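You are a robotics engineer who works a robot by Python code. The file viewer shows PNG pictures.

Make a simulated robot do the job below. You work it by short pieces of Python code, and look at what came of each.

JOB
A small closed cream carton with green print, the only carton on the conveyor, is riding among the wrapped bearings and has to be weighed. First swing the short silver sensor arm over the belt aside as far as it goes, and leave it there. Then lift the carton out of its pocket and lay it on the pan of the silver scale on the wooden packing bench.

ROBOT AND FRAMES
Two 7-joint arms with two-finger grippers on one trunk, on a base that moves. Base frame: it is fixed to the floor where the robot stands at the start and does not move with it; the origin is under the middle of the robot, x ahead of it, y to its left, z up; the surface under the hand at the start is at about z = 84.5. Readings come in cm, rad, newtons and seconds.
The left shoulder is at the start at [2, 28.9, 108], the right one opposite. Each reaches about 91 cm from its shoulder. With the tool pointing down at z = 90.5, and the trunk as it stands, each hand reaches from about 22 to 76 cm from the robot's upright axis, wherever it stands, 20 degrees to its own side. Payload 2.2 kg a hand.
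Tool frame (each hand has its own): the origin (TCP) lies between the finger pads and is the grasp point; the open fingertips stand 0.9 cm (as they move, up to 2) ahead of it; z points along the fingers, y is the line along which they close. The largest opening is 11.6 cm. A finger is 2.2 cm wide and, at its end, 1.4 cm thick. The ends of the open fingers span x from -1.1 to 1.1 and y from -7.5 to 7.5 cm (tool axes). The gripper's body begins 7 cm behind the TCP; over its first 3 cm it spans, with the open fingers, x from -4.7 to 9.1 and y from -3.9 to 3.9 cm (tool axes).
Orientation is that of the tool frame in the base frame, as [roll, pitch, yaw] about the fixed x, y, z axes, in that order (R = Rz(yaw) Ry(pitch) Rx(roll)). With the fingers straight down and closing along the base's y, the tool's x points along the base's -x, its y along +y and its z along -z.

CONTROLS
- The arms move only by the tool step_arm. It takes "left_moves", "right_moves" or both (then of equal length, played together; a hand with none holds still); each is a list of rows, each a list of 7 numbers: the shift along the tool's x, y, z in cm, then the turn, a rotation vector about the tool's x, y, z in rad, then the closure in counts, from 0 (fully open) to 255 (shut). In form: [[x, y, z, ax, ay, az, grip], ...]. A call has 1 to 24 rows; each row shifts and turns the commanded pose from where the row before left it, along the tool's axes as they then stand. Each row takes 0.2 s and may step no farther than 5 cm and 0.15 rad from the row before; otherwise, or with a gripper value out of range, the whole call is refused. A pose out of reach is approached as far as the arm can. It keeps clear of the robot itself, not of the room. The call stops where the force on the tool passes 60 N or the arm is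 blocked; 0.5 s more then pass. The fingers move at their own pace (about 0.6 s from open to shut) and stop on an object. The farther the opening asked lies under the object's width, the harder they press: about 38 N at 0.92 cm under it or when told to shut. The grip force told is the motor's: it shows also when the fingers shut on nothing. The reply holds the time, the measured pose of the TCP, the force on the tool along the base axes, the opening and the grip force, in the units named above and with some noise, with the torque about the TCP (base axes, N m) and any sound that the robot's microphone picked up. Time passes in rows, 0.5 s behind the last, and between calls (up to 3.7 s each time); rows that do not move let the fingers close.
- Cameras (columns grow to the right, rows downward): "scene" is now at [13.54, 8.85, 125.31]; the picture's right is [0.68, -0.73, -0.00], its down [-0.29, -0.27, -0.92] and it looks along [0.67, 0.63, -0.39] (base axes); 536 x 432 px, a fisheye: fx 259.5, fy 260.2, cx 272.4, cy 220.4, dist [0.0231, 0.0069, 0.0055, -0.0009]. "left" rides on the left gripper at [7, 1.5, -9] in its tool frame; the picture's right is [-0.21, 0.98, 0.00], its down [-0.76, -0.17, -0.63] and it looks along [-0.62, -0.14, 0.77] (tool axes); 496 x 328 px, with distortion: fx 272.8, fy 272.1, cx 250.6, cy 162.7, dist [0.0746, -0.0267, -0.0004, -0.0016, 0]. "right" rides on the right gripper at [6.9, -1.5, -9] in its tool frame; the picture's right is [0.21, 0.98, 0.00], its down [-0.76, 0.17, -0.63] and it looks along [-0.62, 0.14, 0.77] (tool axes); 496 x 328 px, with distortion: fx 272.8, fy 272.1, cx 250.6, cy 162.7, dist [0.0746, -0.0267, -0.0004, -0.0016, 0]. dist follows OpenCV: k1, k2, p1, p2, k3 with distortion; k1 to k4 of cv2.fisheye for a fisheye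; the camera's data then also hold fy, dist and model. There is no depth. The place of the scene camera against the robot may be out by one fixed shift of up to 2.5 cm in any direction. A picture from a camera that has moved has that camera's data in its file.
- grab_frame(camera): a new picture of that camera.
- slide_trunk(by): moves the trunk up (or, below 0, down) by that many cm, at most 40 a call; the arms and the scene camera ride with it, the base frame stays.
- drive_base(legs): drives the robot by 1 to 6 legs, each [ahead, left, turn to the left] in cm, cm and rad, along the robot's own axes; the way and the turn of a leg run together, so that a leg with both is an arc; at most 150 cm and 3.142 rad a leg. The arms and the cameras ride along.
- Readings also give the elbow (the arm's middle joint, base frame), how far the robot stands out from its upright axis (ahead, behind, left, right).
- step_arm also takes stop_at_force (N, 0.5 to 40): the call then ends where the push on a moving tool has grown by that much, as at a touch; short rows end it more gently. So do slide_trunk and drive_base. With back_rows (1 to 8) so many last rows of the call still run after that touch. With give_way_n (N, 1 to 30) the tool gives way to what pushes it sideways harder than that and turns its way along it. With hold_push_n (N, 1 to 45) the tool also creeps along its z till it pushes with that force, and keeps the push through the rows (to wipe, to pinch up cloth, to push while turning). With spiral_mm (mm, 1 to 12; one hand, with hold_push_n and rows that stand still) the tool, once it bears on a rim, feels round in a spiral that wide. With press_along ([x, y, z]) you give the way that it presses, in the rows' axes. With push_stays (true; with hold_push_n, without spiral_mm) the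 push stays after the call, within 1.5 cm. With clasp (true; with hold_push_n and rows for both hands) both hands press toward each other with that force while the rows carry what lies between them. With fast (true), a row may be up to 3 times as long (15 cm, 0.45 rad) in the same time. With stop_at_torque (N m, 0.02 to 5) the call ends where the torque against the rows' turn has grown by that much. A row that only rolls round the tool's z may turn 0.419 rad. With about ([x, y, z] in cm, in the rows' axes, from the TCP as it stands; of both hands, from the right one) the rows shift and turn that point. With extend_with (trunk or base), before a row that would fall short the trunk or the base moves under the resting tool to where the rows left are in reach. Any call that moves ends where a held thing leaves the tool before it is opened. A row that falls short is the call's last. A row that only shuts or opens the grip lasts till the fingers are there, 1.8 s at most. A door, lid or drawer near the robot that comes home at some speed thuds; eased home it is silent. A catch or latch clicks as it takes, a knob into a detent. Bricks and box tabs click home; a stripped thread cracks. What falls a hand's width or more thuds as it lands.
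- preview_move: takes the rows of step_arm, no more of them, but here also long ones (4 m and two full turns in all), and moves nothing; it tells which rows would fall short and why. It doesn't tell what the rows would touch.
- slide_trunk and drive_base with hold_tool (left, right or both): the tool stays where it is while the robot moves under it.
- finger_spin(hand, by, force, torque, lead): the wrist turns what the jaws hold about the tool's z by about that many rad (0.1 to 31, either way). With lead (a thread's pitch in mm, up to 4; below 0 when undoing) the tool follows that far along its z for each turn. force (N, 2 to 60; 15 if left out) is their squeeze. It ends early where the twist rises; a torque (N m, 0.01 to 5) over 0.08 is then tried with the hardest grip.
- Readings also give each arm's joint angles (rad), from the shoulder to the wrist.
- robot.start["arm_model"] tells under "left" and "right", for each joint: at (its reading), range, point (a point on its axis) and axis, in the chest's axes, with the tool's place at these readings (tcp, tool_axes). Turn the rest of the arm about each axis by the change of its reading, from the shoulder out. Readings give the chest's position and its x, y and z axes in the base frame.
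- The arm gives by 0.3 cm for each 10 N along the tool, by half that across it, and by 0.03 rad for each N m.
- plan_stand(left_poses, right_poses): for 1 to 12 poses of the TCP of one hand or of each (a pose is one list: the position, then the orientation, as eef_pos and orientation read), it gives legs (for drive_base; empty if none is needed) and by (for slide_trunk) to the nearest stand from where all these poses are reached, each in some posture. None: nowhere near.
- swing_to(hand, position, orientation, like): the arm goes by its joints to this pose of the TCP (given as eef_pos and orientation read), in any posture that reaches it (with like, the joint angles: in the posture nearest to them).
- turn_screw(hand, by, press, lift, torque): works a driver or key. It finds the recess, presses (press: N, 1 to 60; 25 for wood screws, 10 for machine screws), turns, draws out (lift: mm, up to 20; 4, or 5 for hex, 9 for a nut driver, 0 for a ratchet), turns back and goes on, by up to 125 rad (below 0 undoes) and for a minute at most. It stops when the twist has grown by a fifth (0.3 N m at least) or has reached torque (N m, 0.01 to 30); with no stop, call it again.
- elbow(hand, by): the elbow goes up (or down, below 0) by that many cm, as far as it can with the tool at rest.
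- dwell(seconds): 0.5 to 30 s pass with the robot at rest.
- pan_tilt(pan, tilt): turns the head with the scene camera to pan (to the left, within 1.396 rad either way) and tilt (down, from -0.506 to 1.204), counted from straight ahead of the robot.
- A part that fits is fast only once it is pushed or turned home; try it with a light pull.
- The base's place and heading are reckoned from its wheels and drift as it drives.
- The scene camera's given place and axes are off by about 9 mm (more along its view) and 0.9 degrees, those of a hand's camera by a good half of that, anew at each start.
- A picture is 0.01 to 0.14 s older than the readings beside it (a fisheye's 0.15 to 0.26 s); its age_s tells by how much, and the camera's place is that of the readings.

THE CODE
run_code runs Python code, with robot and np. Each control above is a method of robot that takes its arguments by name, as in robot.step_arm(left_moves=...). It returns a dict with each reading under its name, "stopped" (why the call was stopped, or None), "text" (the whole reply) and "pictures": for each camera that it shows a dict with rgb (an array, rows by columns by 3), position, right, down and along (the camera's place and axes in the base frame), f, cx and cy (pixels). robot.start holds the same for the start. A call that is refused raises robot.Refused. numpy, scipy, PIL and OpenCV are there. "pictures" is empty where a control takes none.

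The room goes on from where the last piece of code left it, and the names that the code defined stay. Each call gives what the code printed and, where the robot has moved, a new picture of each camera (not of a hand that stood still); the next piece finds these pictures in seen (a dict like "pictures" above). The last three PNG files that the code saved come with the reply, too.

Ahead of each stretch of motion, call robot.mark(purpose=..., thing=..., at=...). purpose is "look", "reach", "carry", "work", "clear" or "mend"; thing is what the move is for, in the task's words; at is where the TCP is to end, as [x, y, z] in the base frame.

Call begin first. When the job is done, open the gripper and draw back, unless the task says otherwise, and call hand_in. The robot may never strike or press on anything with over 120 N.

Request:
begin()

```text
The code runs in /workdir/runs/start0.
t: 0.0
left_eef_pos: [43.14, 37.07, 115.91]
left_orientation: [-3.139, -0.002, -3.142]
left_ft_force: [0.2, -0.4, -0.2]
left_moment: [-0.03, -0.02, 0.06]
left_opening: 11.45
left_gripper_force: 0.0
left_joint angles: [2.969, -0.089, -0.305, 1.714, 0.141, -1.288, -0.328]
left_elbow: [11.29, 26.64, 143.17]
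right_eef_pos: [46.88, -7.26, 116.09]
right_orientation: [-3.139, 0.0, 3.141]
right_ft_force: [0.1, 0.0, -0.5]
right_moment: [0.03, 0.01, -0.02]
right_opening: 11.42
right_gripper_force: 0.1
right_joint angles: [2.796, -0.117, 0.473, 1.417, -0.059, -1.363, 0.494]
right_elbow: [16.65, -23.42, 140.78]
trunk travel left (down, up): [-22.3, 26.7]
robot x, y, heading: [0.03, -0.15, -0.002]
stands out: [52.1, 27.4, 44.5, 35.1]
chest position: [0.27, 0.19, 107.93]
chest axes: [[1.0, 0.0, -0.0032], [0.0, 1.0, -0.0012], [0.0032, 0.0012, 1.0]]
head pan, tilt: [0.75, 0.401]
at 0 s; pictures: scene, right, left
```

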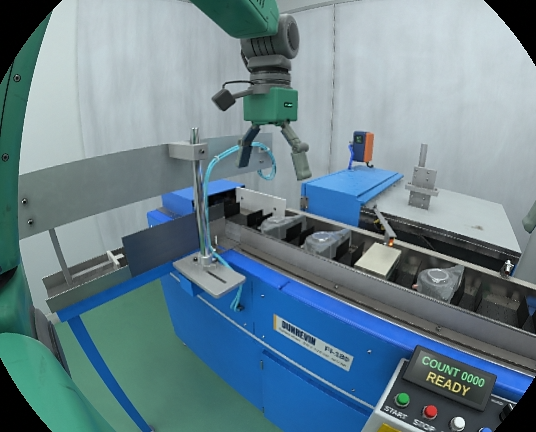

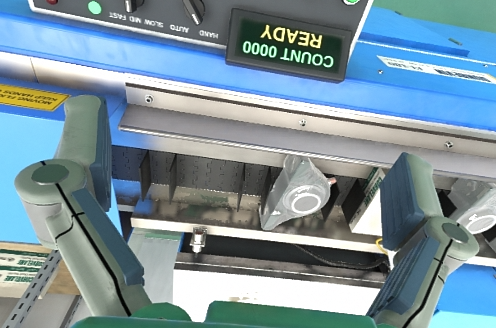

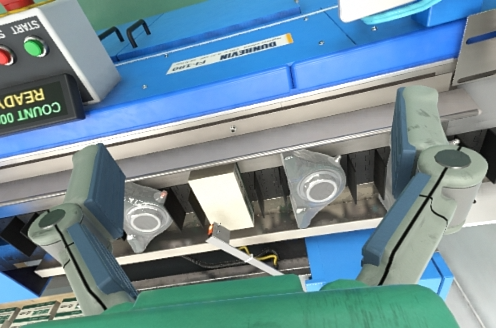

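```python
import numpy as np, cv2
from PIL import Image
S=robot.start
print(S.keys())
for k,p in S['pictures'].items():
    print(k,{a:(b if a!='rgb' else b.shape) for a,b in p.items()})
def up(p,name,box=None,s=3):
    im=Image.fromarray(np.asarray(p['rgb']).astype(np.uint8))
    if box: im=im.crop(box)
    im=im.resize((int(im.width*s),int(im.height*s)),Image.BICUBIC); im.save(name)
up(S['pictures']['scene'],'a.png',None,2.5)
up(S['pictures']['left'],'b.png',None,3)
up(S['pictures']['right'],'c.png',None,3)
print(S['arm_model'])
```

```text
dict_keys(['stopped', 'text', 't', 'left_eef_pos', 'left_orientation', 'left_ft_force', 'left_moment', 'left_opening', 'left_gripper_force', 'left_joint angles', 'left_elbow', 'right_eef_pos', 'right_orientation', 'right_ft_force', 'right_moment', 'right_opening', 'right_gripper_force', 'right_joint angles', 'right_elbow', 'trunk travel left (down, up)', 'robot x, y, heading', 'stands out', 'chest position', 'chest axes', 'head pan, tilt', 'pictures', 'arm_model'])
scene {'position': array([ 13.54,   8.85, 125.31]), 'right': array([ 0.6821, -0.7313, -0.0013]), 'down': array([-0.2887, -0.2677, -0.9192]), 'along': array([ 0.6719,  0.6273, -0.3938]), 'f': 259.5, 'cx': 272.4, 'cy': 220.4, 'fy': 260.2, 'dist': array([ 0.0231,  0.0069,  0.0055, -0.0009]), 'model': 'fisheye', 'age_s': 0.155, 'rgb': (432, 536, 3)}
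right {'position': array([ 39.95,  -8.92, 125.06]), 'right': array([-2.150e-01,  9.766e-01, -7.000e-04]), 'down': array([0.757 , 0.1671, 0.6318]), 'along': array([ 0.6171,  0.1353, -0.7752]), 'f': 272.8, 'cx': 250.6, 'cy': 162.7, 'fy': 272.1, 'dist': array([ 0.0746, -0.0267, -0.0004, -0.0016,  0.    ]), 'model': 'radial', 'age_s': 0.046, 'rgb': (328, 496, 3)}
left {'position': array([ 36.06,  38.51, 124.96]), 'right': array([ 2.126e-01,  9.771e-01, -7.000e-04]), 'down': array([ 0.7576, -0.1643,  0.6318]), 'along': array([ 0.6173, -0.1348, -0.7751]), 'f': 272.8, 'cx': 250.6, 'cy': 162.7, 'fy': 272.1, 'dist': array([ 0.0746, -0.0267, -0.0004, -0.0016,  0.    ]), 'model': 'radial', 'age_s': 0.042, 'rgb': (328, 496, 3)}
{'left': {'at': [2.96811, -0.08919, -0.30561, 1.71356, 0.14207, -1.28875, -0.32777], 'range': [[-1.15192, 2.96706], [-0.40143, 2.56563], [-2.56563, 2.56563], [0.03491, 2.51327], [-2.86234, 2.86234], [-2.00713, 2.00713], [-3.00197, 3.00197]], 'point': [[1.66, 21.43, 0.14], [1.66, 28.72, 0.14], [3.5, 27.74, 10.86], [10.75, 26.38, 35.45], [21.49, 29.56, 35.49], [42.3, 36.64, 29.25], [42.33, 36.64, 23.75]], 'axis': [[0.0, -1.0, -0.0012], [-0.9855, -0.0002, 0.1695], [-0.1688, 0.0902, -0.9815], [-0.2822, 0.9497, 0.1358], [-0.9108, -0.3097, 0.2731], [0.322, -0.9467, 0.0004], [-0.0053, -0.0013, 1.0]], 'slides': [False, False, False, False, False, False, False], 'tcp': [42.41, 36.66, 8.49], 'tool_axes': [[-1.0, 0.0, -0.0053], [0.0, 1.0, 0.0013], [0.0053, 0.0013, -1.0]]}, 'right': {'at': [2.79672, -0.11624, 0.47264, 1.41738, -0.05882, -1.36345, 0.49463], 'range': [[-1.15192, 2.96706], [-0.40143, 2.56563], [-2.56563, 2.56563], [0.03491, 2.51327], [-2.86234, 2.86234], [-2.00713, 2.00713], [-3.00197, 3.00197]], 'point': [[1.66, -21.7, 0.08], [1.66, -28.99, 0.07], [5.29, -27.74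, 10.29], [16.34, -23.4, 33.06], [26.25, -18.26, 33.96], [45.95, -7.64, 29.38], [45.98, -7.63, 23.88]], 'axis': [[0.0, -1.0, -0.0012], [0.9422, 0.0004, -0.3351], [0.3328, 0.1149, 0.936], [-0.4635, 0.8843, 0.0563], [0.8624, 0.4648, -0.2004], [0.4747, -0.8801, 0.0014], [0.0056, 0.0015, -1.0]], 'slides': [False, False, False, False, False, False, False], 'tcp': [46.07, -7.61, 8.62], 'tool_axes': [[-1.0, -0.0001, -0.0056], [-0.0001, 1.0, 0.0015], [0.0056, 0.0015, -1.0]]}}
at 0 s; pictures: a.png, b.png, c.png
```

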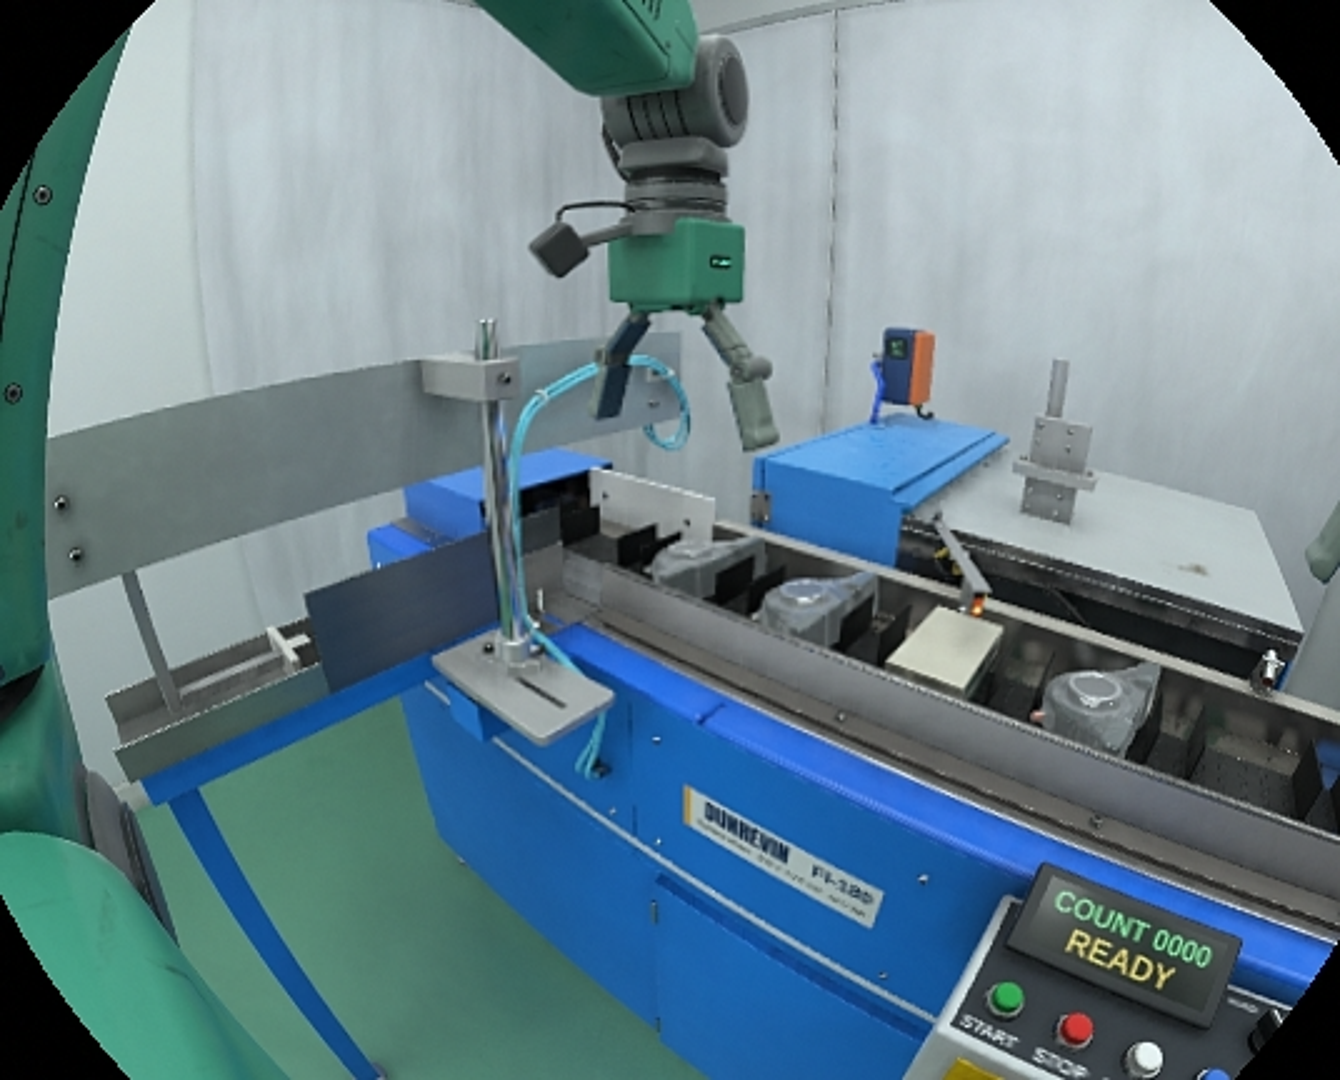

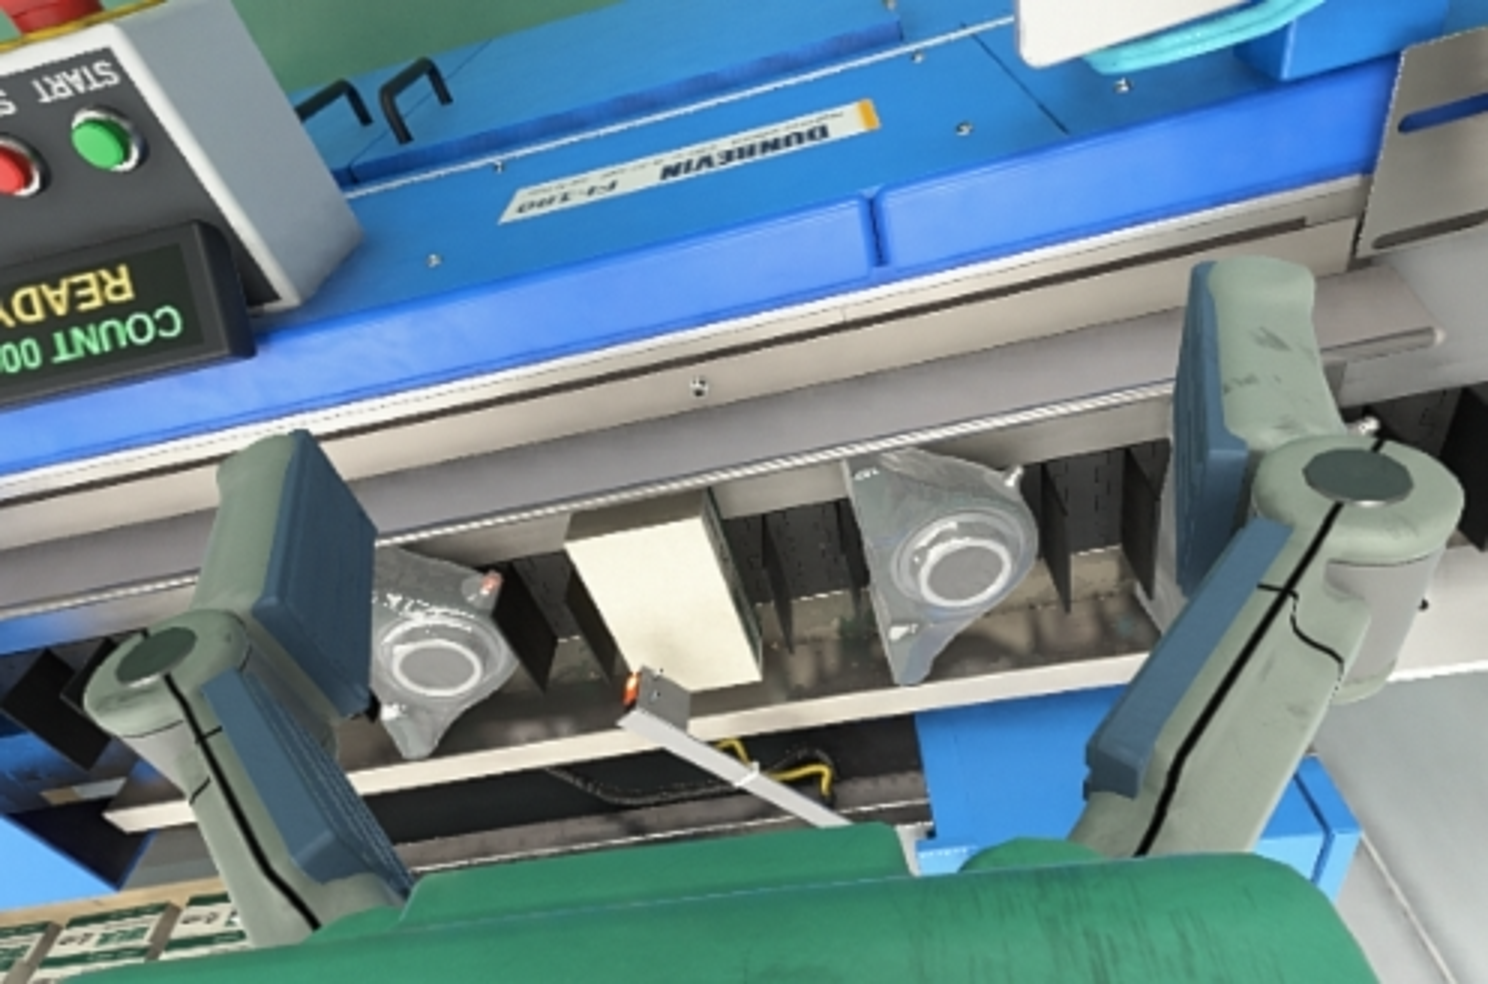

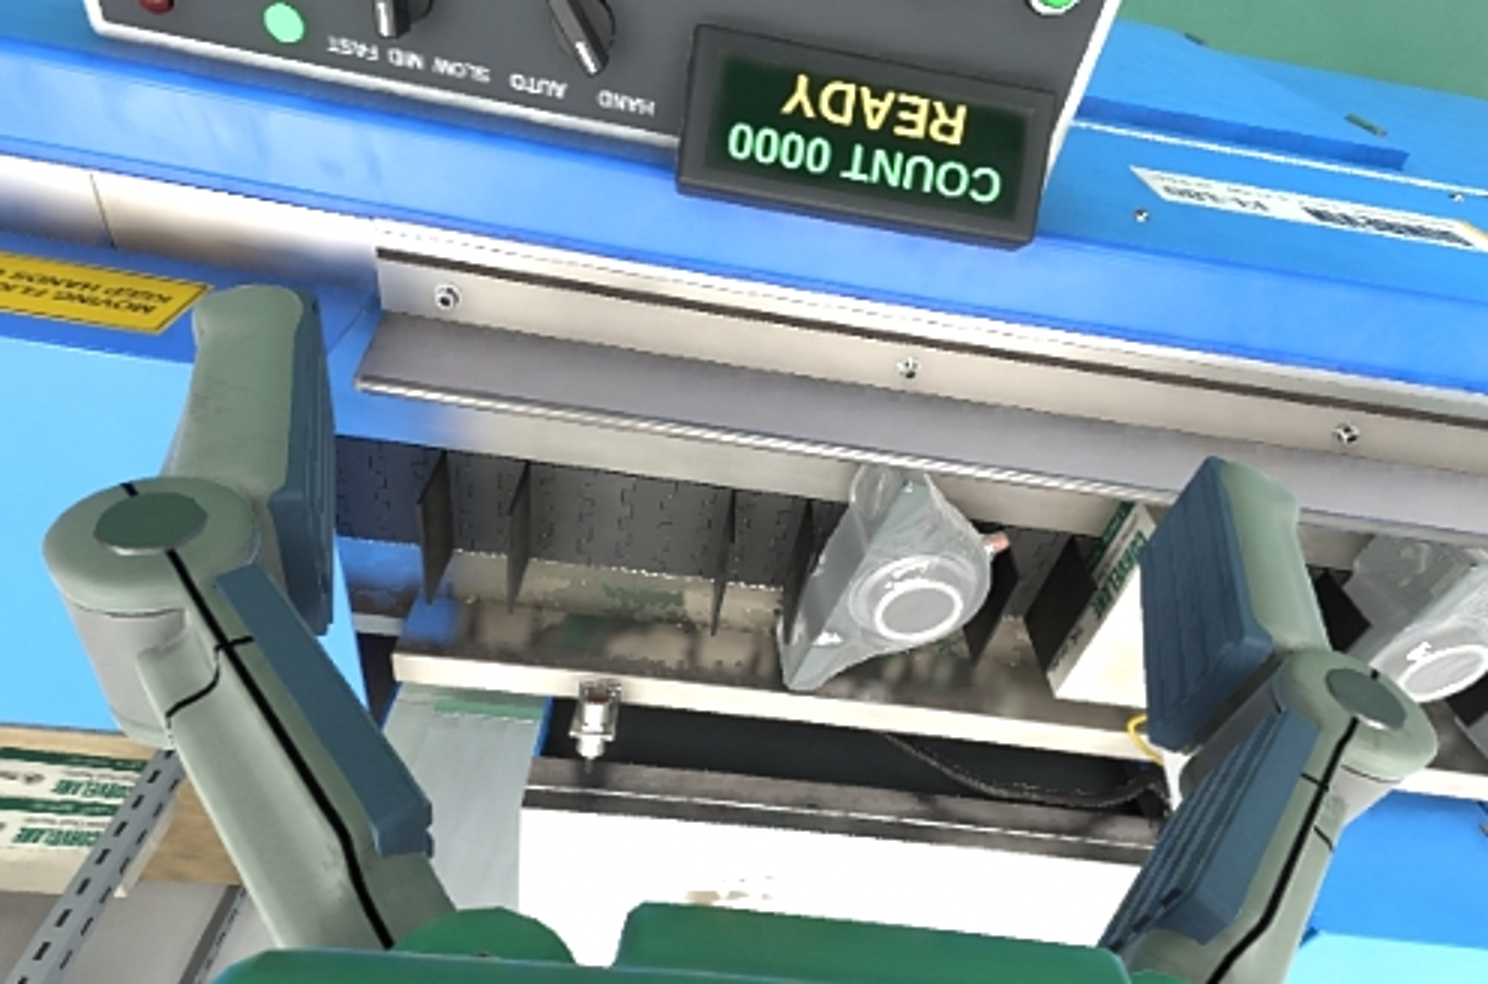

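```python
from scipy.spatial.transform import Rotation as Rot
def Kof(p): return np.array([[p['f'],0,p['cx']],[0,p['fy'],p['cy']],[0,0,1.]])
def Rof(p):
    R=np.array([p['right'],p['down'],p['along']]).T
    u,_,v=np.linalg.svd(R); return u@v
def ray(p,u,v):
    pt=np.array([[[u,v]]],float)
    if p['model']=='fisheye':
        x=(u-p['cx'])/p['f']; y=(v-p['cy'])/p['fy']; td=np.hypot(x,y); t=td; k=p['dist']
        for i in range(30):
            t=td/(1+k[0]*t**2+k[1]*t**4+k[2]*t**6+k[3]*t**8)
        d=np.array([np.sin(t)*x/max(td,1e-9),np.sin(t)*y/max(td,1e-9),np.cos(t)])
    else:
        n=cv2.undistortPoints(pt,Kof(p),np.array(p['dist']))[0,0]; d=np.array([n[0],n[1],1])
    d=Rof(p)@d
    return np.array(p['position'],float),d/np.linalg.norm(d)
def proj(p,X):
    X=np.atleast_2d(np.array(X,float)); c=(X-p['position'])@Rof(p)
    if p['model']=='fisheye':
        r=np.hypot(c[:,0],c[:,1]); t=np.arctan2(r,c[:,2]); k=p['dist']
        td=t*(1+k[0]*t**2+k[1]*t**4+k[2]*t**6+k[3]*t**8)
        return np.c_[p['cx']+p['f']*td*c[:,0]/r,p['cy']+p['fy']*td*c[:,1]/r]
    return cv2.projectPoints(c,np.zeros(3),np.zeros(3),Kof(p),np.array(p['dist']))[0][:,0]
def onz(p,u,v,z):
    o,d=ray(p,u,v); return o+d*(z-o[2])/d[2]
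def tri(*obs):
    A=np.zeros((3,3));b=np.zeros(3);rs=[]
    for p,u,v in obs:
        o,d=ray(p,u,v);M=np.eye(3)-np.outer(d,d);A+=M;b+=M@o;rs.append((o,M))
    X=np.linalg.solve(A,b)
    return X.round(2),[round(float(np.linalg.norm(M@(X-o))),2) for o,M in rs]
def crop(p,name,box,s=8,grid=10):
    from PIL import ImageDraw
    im=Image.fromarray(np.asarray(p['rgb']).astype(np.uint8)).crop(box)
    im=im.resize((im.width*s,im.height*s),Image.BICUBIC); d=ImageDraw.Draw(im)
    for x in range((box[0]//grid+1)*grid,box[2],grid):
        X=(x-box[0]+.5)*s; d.line([(X,0),(X,8)],fill='red'); d.text((X+2,8),str(x),fill='red')
    for y in range((box[1]//grid+1)*grid,box[3],grid):
        Y=(y-box[1]+.5)*s; d.line([(0,Y),(8,Y)],fill='red'); d.text((10,Y-5),str(y),fill='red')
    im.save(name)
def avg(cam,n=8):
    ps=[robot.grab_frame(camera=cam)['pictures'][cam] for i in range(n)]
    p=dict(ps[-1]); p['rgb']=np.mean([q['rgb'].astype(float) for q in ps],0).round().astype(np.uint8); return p
P0=S['pictures']
robot.mark(purpose='look',thing='carton and sensor arm',at=S['left_eef_pos'])
r=robot.pan_tilt(pan=0.2,tilt=0.5); print(r['text'])
s1=robot.grab_frame(camera='scene')['pictures']['scene']
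up(s1,'a.png',None,2.5)
robot.mark(purpose='look',thing='silver scale on the wooden packing bench',at=S['left_eef_pos'])
r=robot.pan_tilt(pan=-1.1,tilt=0.4)
s2=robot.grab_frame(camera='scene')['pictures']['scene']
up(s2,'b.png',None,2.5)
```

```text
t: 1.4
left_eef_pos: [43.12, 37.05, 115.93]
left_orientation: [-3.139, -0.002, -3.142]
left_ft_force: [0.3, 1.2, -0.3]
left_moment: [-0.02, 0.02, 0.0]
left_opening: 11.45
left_gripper_force: 0.1
left_joint angles: [2.969, -0.089, -0.305, 1.714, 0.143, -1.29, -0.328]
left_elbow: [11.29, 26.64, 143.17]
right_eef_pos: [46.86, -7.28, 116.06]
right_orientation: [-3.139, -0.002, 3.141]
right_ft_force: [0.6, -0.2, 0.1]
right_moment: [-0.03, -0.01, 0.01]
right_opening: 11.42
right_gripper_force: 0.1
right_joint angles: [2.796, -0.117, 0.473, 1.417, -0.059, -1.363, 0.494]
right_elbow: [16.65, -23.42, 140.78]
trunk travel left (down, up): [-22.3, 26.7]
robot x, y, heading: [0.03, -0.15, -0.002]
stands out: [52.1, 27.4, 44.5, 35.1]
chest position: [0.28, 0.19, 107.93]
chest axes: [[1.0, 0.0, -0.0032], [0.0, 1.0, -0.0012], [0.0032, 0.0012, 1.0]]
head pan, tilt: [0.199, 0.501]
at 3 s; pictures: scene, a.png, b.png
```

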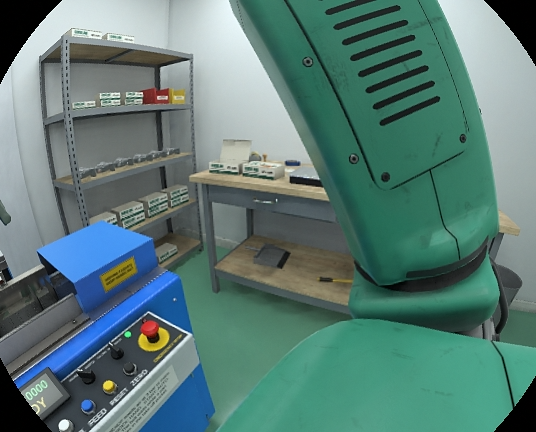

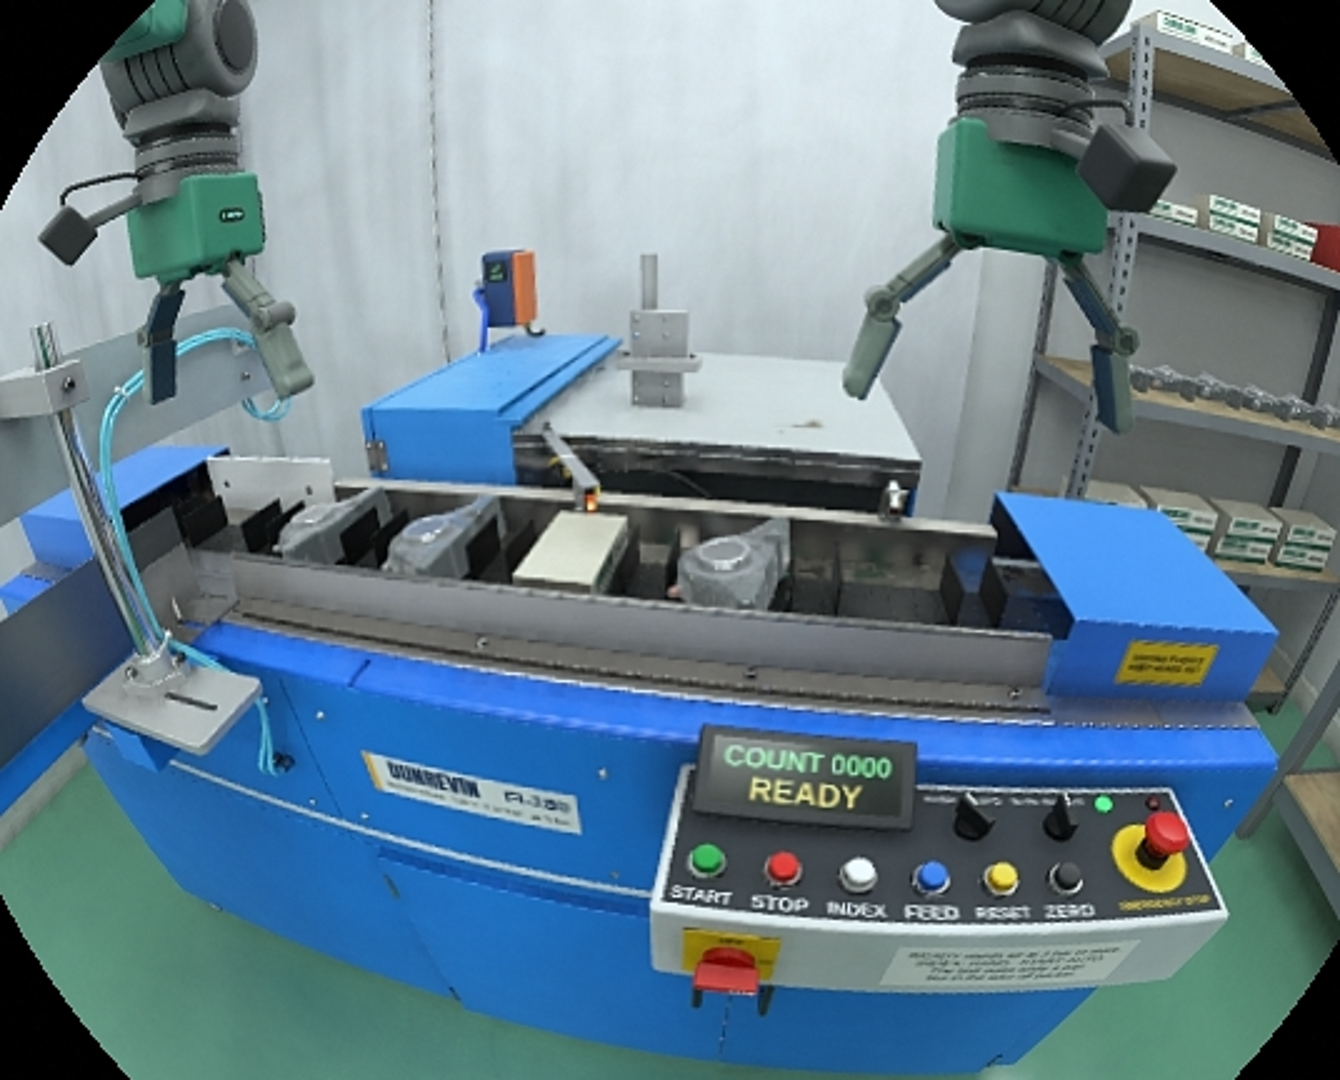

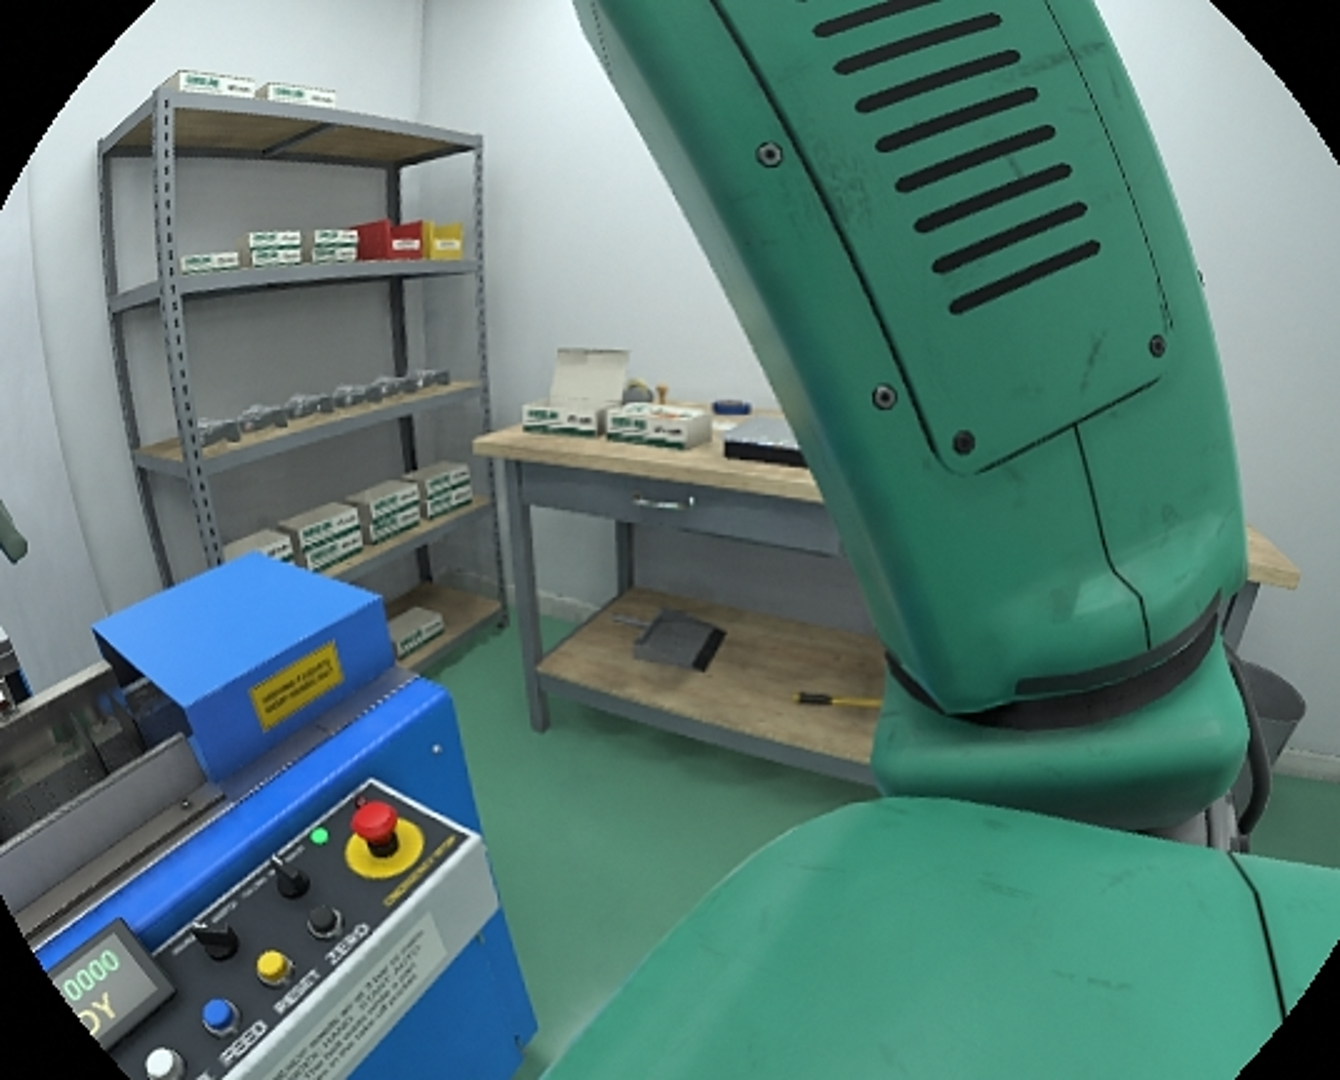

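```python
s2=avg('scene',10)
L0=avg('left',10);R0=avg('right',10)
crop(s1,'a.png',(180,150,300,250),10)
crop(P0['scene'],'b.png',(330,190,450,290),10)
crop(L0,'c.png',(170,150,320,300),8)
```

```text
at 3 s; pictures: a.png, b.png, c.png
```

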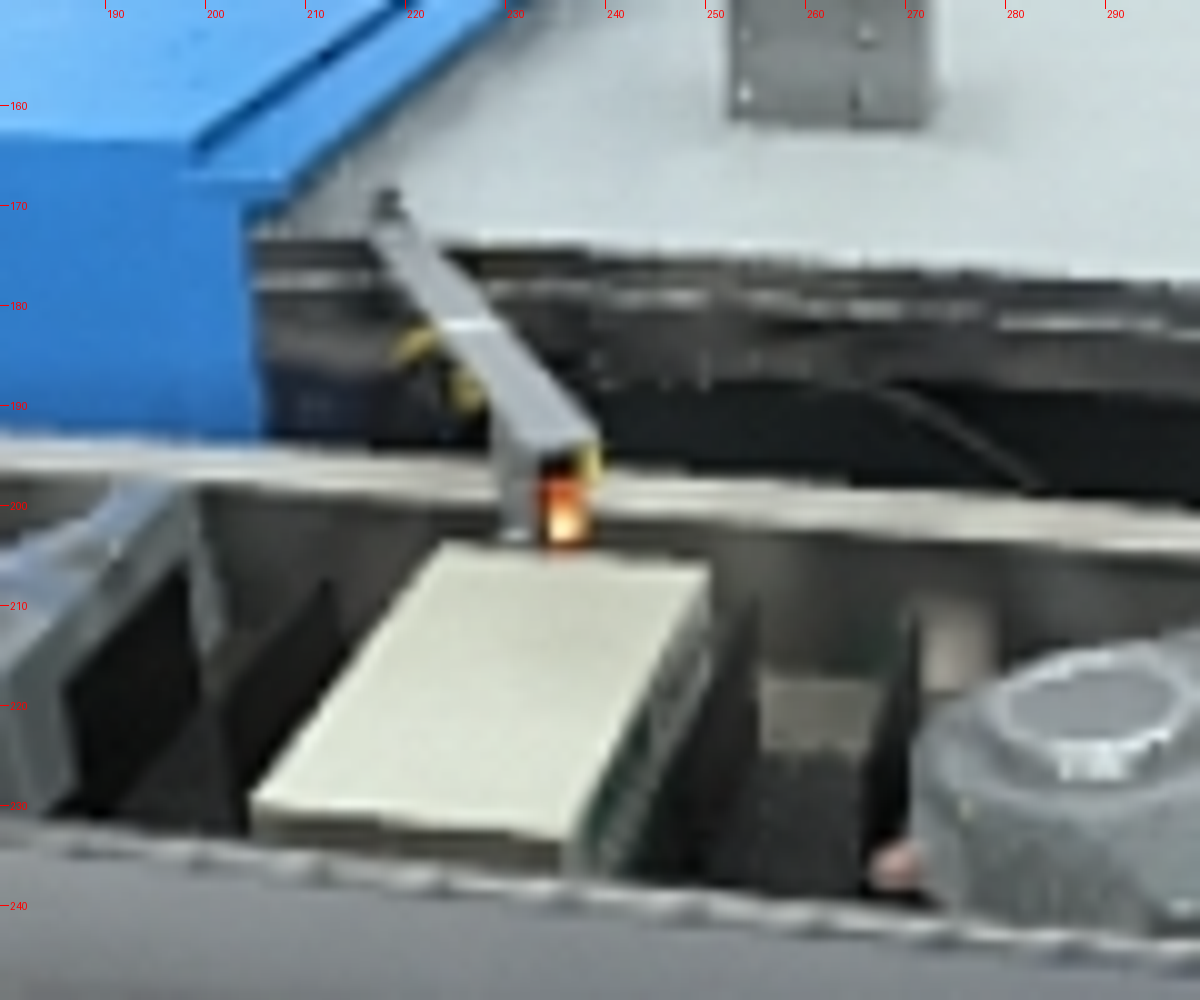

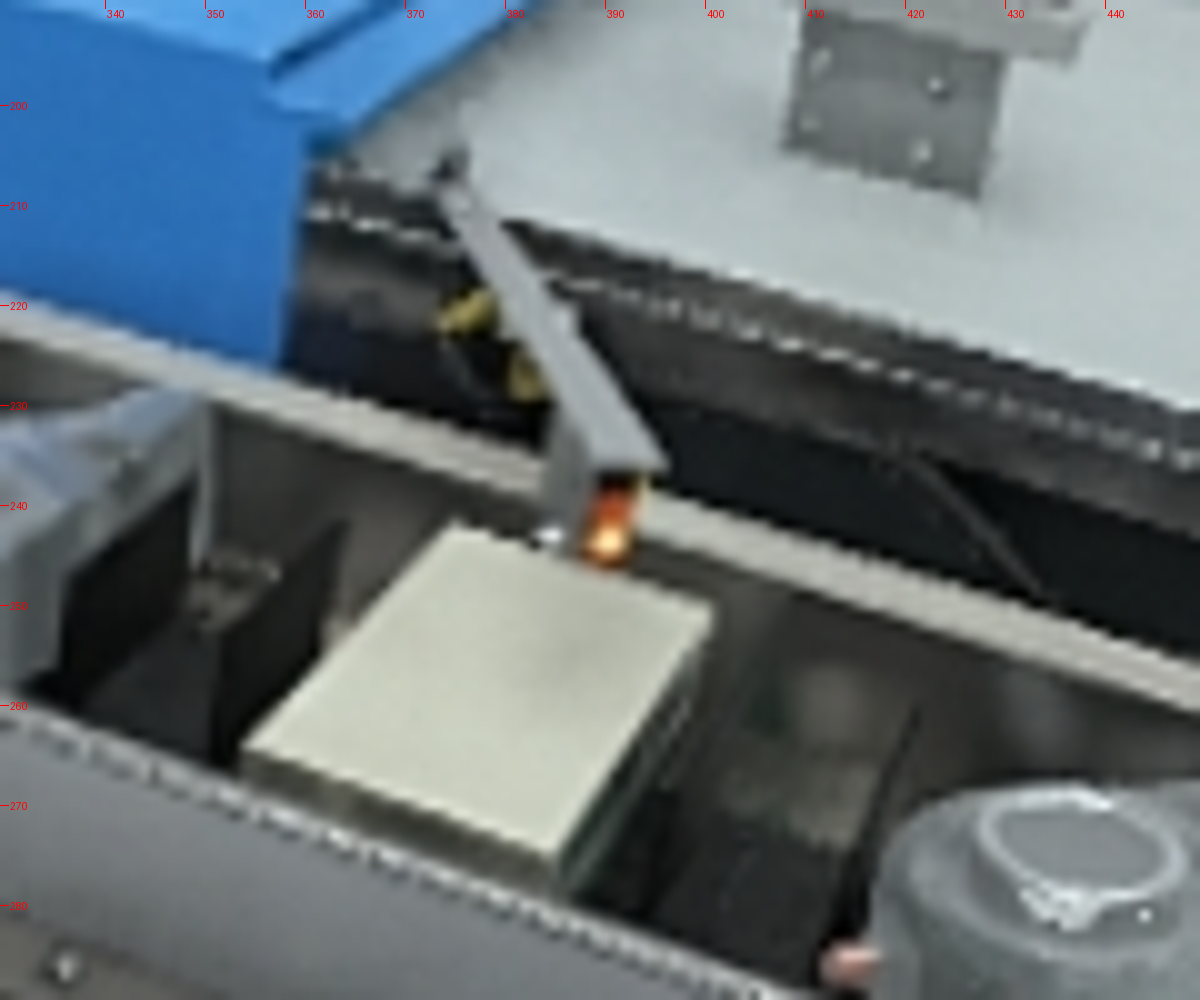

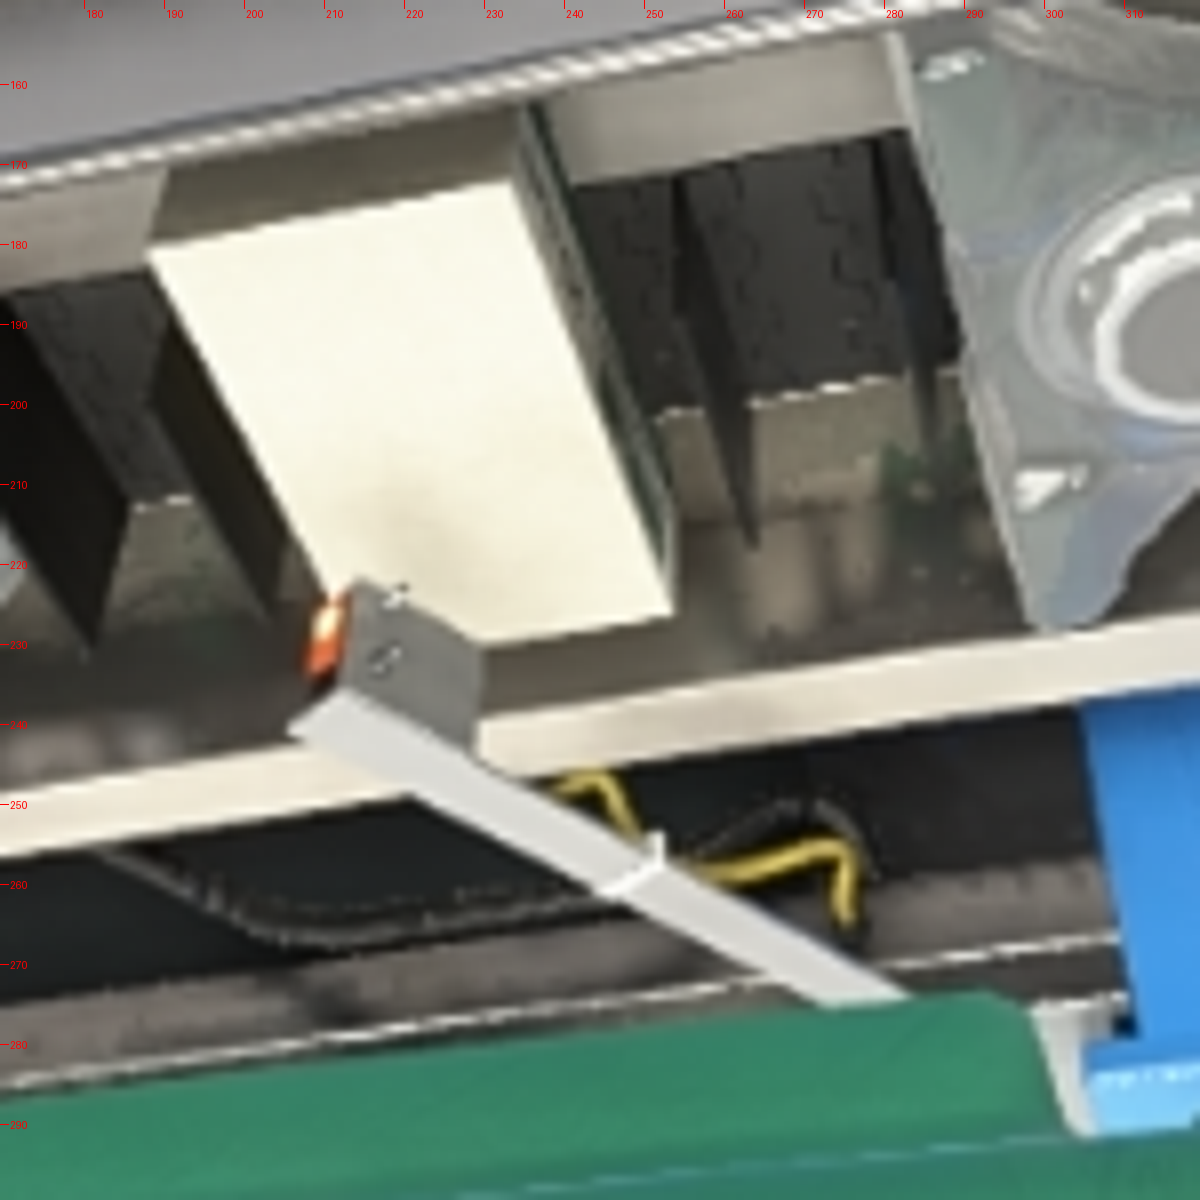

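```python
s0=P0['scene']
crop(R0,'a.png',(300,150,420,280),9)
print('near-left',tri((s1,204.5,229.5),(s0,353.5,264),(L0,233,172)))
print('near-right',tri((s1,235.5,233.5),(s0,385,275),(L0,188,181)))
print('far-left',tri((s1,223.7,203.8),(s0,374.5,241.5),(L0,253.5,226)))
print('far-right',tri((s1,250.5,206.2),(s0,401,250),(R0,351.5,232)))
print('tipL',tri((s1,232.7,194.5),(s0,389,236),(L0,212.5,235.5)))
print('tipR',tri((s1,239.5,193.2),(s0,396.3,236),(L0,205.7,241)))
print('tie',tri((s1,226.5,182),(s0,384,221),(L0,248.5,259.5)))
print('led',tri((s1,235.7,201.5),(s0,390.3,243.5),(L0,210.5,227)))
print('screw',tri((s1,193,257),(s0,336,286.3),(L0,232.7,128.3),(R0,448.3,144.3)))
print('bearing',tri((s1,288.7,219.7),(s0,437.5,274),(L0,145.3,221.5),(R0,305.7,202.7)))
print('bearing LR',tri((L0,145.3,221.5),(R0,305.7,202.7)))
print('screw LR',tri((L0,232.7,128.3),(R0,448.3,144.3)))
for z in (94,95,96,97): print(z,onz(s1,218.3,171,z),onz(s0,374.5,207.5,z),onz(L0,277,274.5,z),onz(L0,209,238,z))
```

```text
near-left (array([64.07, 29.3 , 92.21]), [0.71, 0.12, 0.58])
near-right (array([64.66, 21.38, 91.94]), [0.48, 0.14, 0.61])
far-left (array([78.21, 29.7 , 92.41]), [0.72, 0.12, 0.68])
far-right (array([81.84, 22.17, 90.53]), [0.71, 0.35, 1.02])
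tipL (array([71.71, 24.18, 98.39]), [0.72, 0.05, 0.74])
tipR (array([72.8 , 22.68, 98.44]), [0.65, 0.08, 0.73])
tie (array([79.26, 28.52, 98.7 ]), [0.62, 0.1, 0.71])
led (array([71.87, 23.55, 96.48]), [0.7, 0.05, 0.75])
screw (array([59.48, 30.47, 86.86]), [0.82, 0.67, 0.72, 1.08])
bearing (array([73.78,  9.61, 91.5 ]), [0.94, 0.55, 0.87, 0.98])
bearing LR (array([74.23,  9.  , 90.33]), [0.3, 0.3])
screw LR (array([59.74, 30.22, 85.47]), [0.24, 0.24])
94 [103.78189373  41.28798469  94.        ] [101.14352087  39.47048712  94.        ] [92.41096875 32.03953052 94.        ] [76.84866995 21.6012592  94.        ]
95 [100.8746451   40.00162458  95.        ] [98.34558025 38.49250925 95.        ] [90.59169927 32.24806731 95.        ] [75.53173418 22.14673179 95.        ]
96 [97.96739648 38.71526448 96.        ] [95.54763963 37.51453138 96.        ] [88.77242978 32.45660409 96.        ] [74.21479842 22.69220438 96.        ]
97 [95.06014785 37.42890438 97.        ] [92.74969901 36.53655351 97.        ] [86.95316029 32.66514087 97.        ] [72.89786266 23.23767697 97.        ]
at 3 s; pictures: a.png
```

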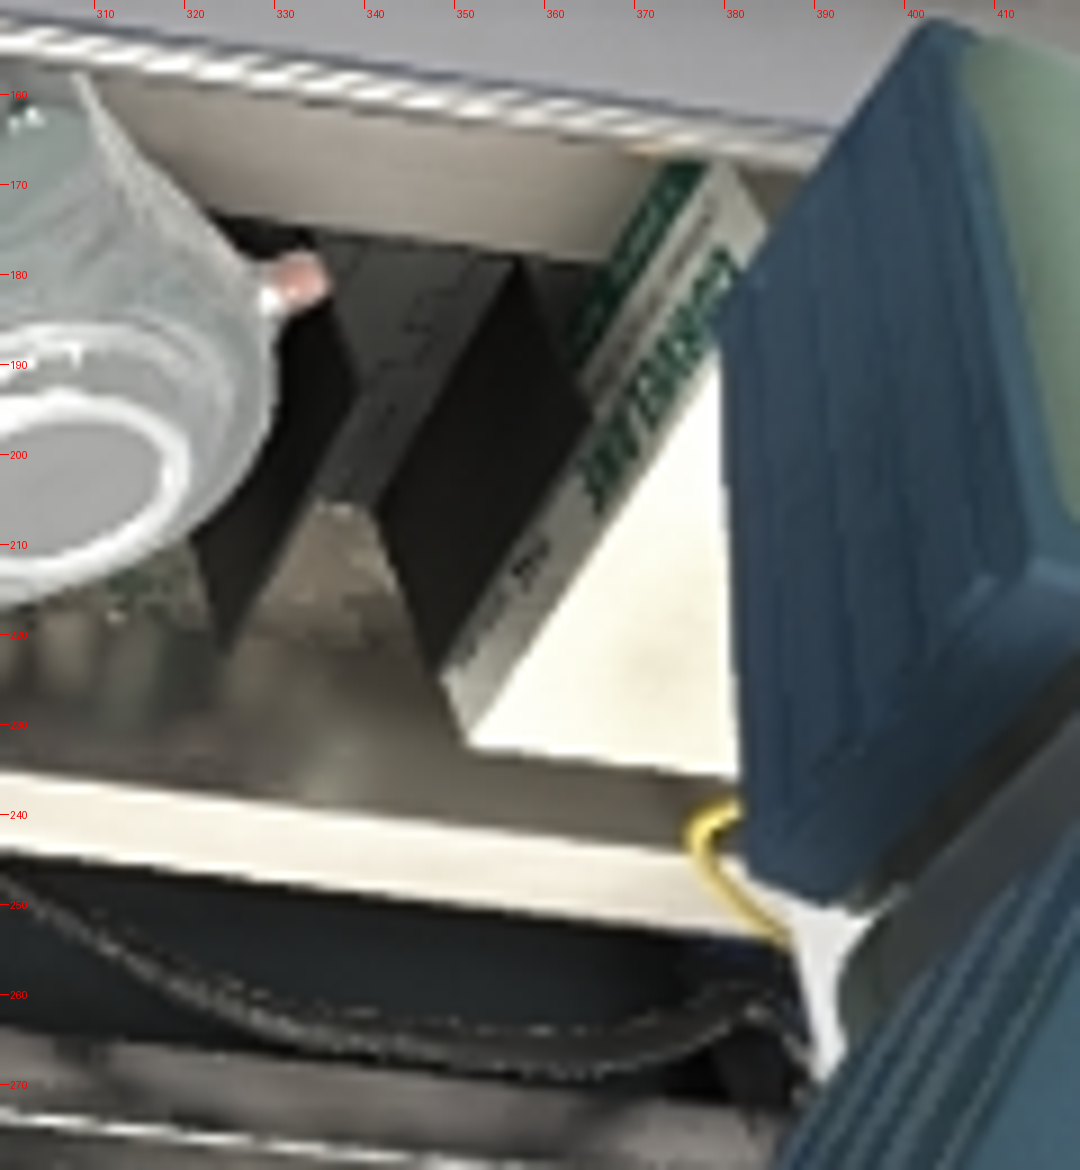

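```python
print('start btn',tri((s1,282.8,343.3),(s0,403,399),(L0,33.3,47.7)))
print('display corners',tri((s1,281.5,290.5),(R0,343,82)),tri((s1,366.5,297.5),(R0,225.5,64)))
print('panel fl corner',tri((s1,260.5,360),(L0,37,7)))
print('estop',tri((s1,466.5,332),(s2,150,327)))
for z in (84,86,88): print(z,onz(s1,260.5,360,z),onz(s1,491,365,z),onz(s1,283,343,z),onz(s1,290,394,z-6))
print('post top',tri((s1,16,130),(s0,194.5,128)))
print('plate corner',tri((s1,81,300.5),(s0,217.5,297),(L0,341,22)))
for z in (86,88,90): print('chute',onz(s0,47,300,z),onz(s0,130,265,z),onz(s0,205,260,z))
print('chute leg',onz(s0,152,430,0))
print('bench legs',onz(s2,216.5,292,0), 'machine',onz(s1,404,426,2),onz(s2,209,420,0))
for z in (85,90,95): print('bench',onz(s2,189.5,176.5,z),onz(s2,520,229,z),onz(s2,290,183,z))
def ori(R): return Rot.from_matrix(R).as_euler('xyz')
def Rm(o): return Rot.from_euler('xyz',o).as_matrix()
Rdown=np.diag([-1.,1,-1])
def Rt(yaw=0,tilt=0):
    return Rot.from_euler('z',yaw,degrees=True).as_matrix()@Rot.from_euler('y',-tilt,degrees=True).as_matrix()@Rdown
for t in (0,20,30,45):
    r=robot.plan_stand(left_poses=[[74,27,97]+list(ori(Rt(0,t))),[90,15,97]+list(ori(Rt(0,t))),[72,25,89]+list(ori(Rt(0,0)))])
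    print(t,r['text'])
crop(s1,'a.png',(130,90,400,250),5)
crop(s2,'b.png',(180,120,340,230),8)
```

```text
start btn (array([42.3 ,  6.17, 84.78]), [0.53, 0.22, 0.61])
display corners (array([52.75,  7.68, 87.77]), [0.61, 0.61]) (array([53.66, -9.11, 87.73]), [0.39, 0.39])
panel fl corner (array([38.3 ,  9.6 , 84.16]), [0.82, 0.82])
estop (array([ 47.79, -30.51,  86.31]), [0.68, 0.68])
84 [39.21352486  9.2794182  84.        ] [ 40.41154525 -34.8028878   84.        ] [43.53093249  6.15382327 84.        ] [36.46749354  3.46702635 78.        ]
86 [38.07405782  8.946946   86.        ] [ 39.21226691 -32.93454592  86.        ] [42.17591839  5.97739675 86.        ] [35.59569616  3.43024709 80.        ]
88 [36.93459077  8.6144738  88.        ] [ 38.01298856 -31.06620405  88.        ] [40.82090428  5.80097022 88.        ] [34.72389879  3.39346783 82.        ]
post top (array([ 44.5 ,  61.83, 123.15]), [0.23, 0.23])
plate corner (array([41.45, 49.41, 86.51]), [2.61, 2.8, 5.37])
chute [ 0.57805069 78.87157057 86.        ] [27.31616522 79.60974679 86.        ] [46.04647734 65.97070046 86.        ]
chute [ 1.23752407 75.30903837 88.        ] [26.61526645 76.00965792 88.        ] [44.39262451 63.06453407 88.        ]
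chute [ 1.89699745 71.74650616 90.        ] [25.91436769 72.40956905 90.        ] [42.73877168 60.15836768 90.        ]
chute leg [ 6.29934518 79.73622305  0.        ]
bench legs [ 118.6065561 -130.2033316    0.       ] machine [ 57.1868189  -49.86789933   2.        ] [ 60.87159533 -45.46435227   0.        ]
bench [ 141.94596049 -140.28801376   85.        ] [ -63.67438821 -144.64617793   85.        ] [  70.55442585 -153.69764921   85.        ]
bench [ 125.60759531 -124.29990207   90.        ] [ -54.54577932 -128.11828867   90.        ] [  63.05821259 -136.04869587   90.        ]
bench [ 109.26923013 -108.31179038   95.        ] [ -45.41717042 -111.5903994    95.        ] [  55.56199933 -118.39974254   95.        ]
0 legs: [[15.0, -7.5, 0.0], [0.0, 0.0, -0.524]]
by: 0.0
20 legs: [[15.0, 0.0, 0.0], [0.0, 0.0, -0.524]]
by: 0.0
30 legs: [[22.5, -7.5, 0.0]]
by: 0.0
45 legs: [[22.5, -7.5, 0.0]]
by: 0.0
at 3 s; pictures: scene, a.png, b.png
```

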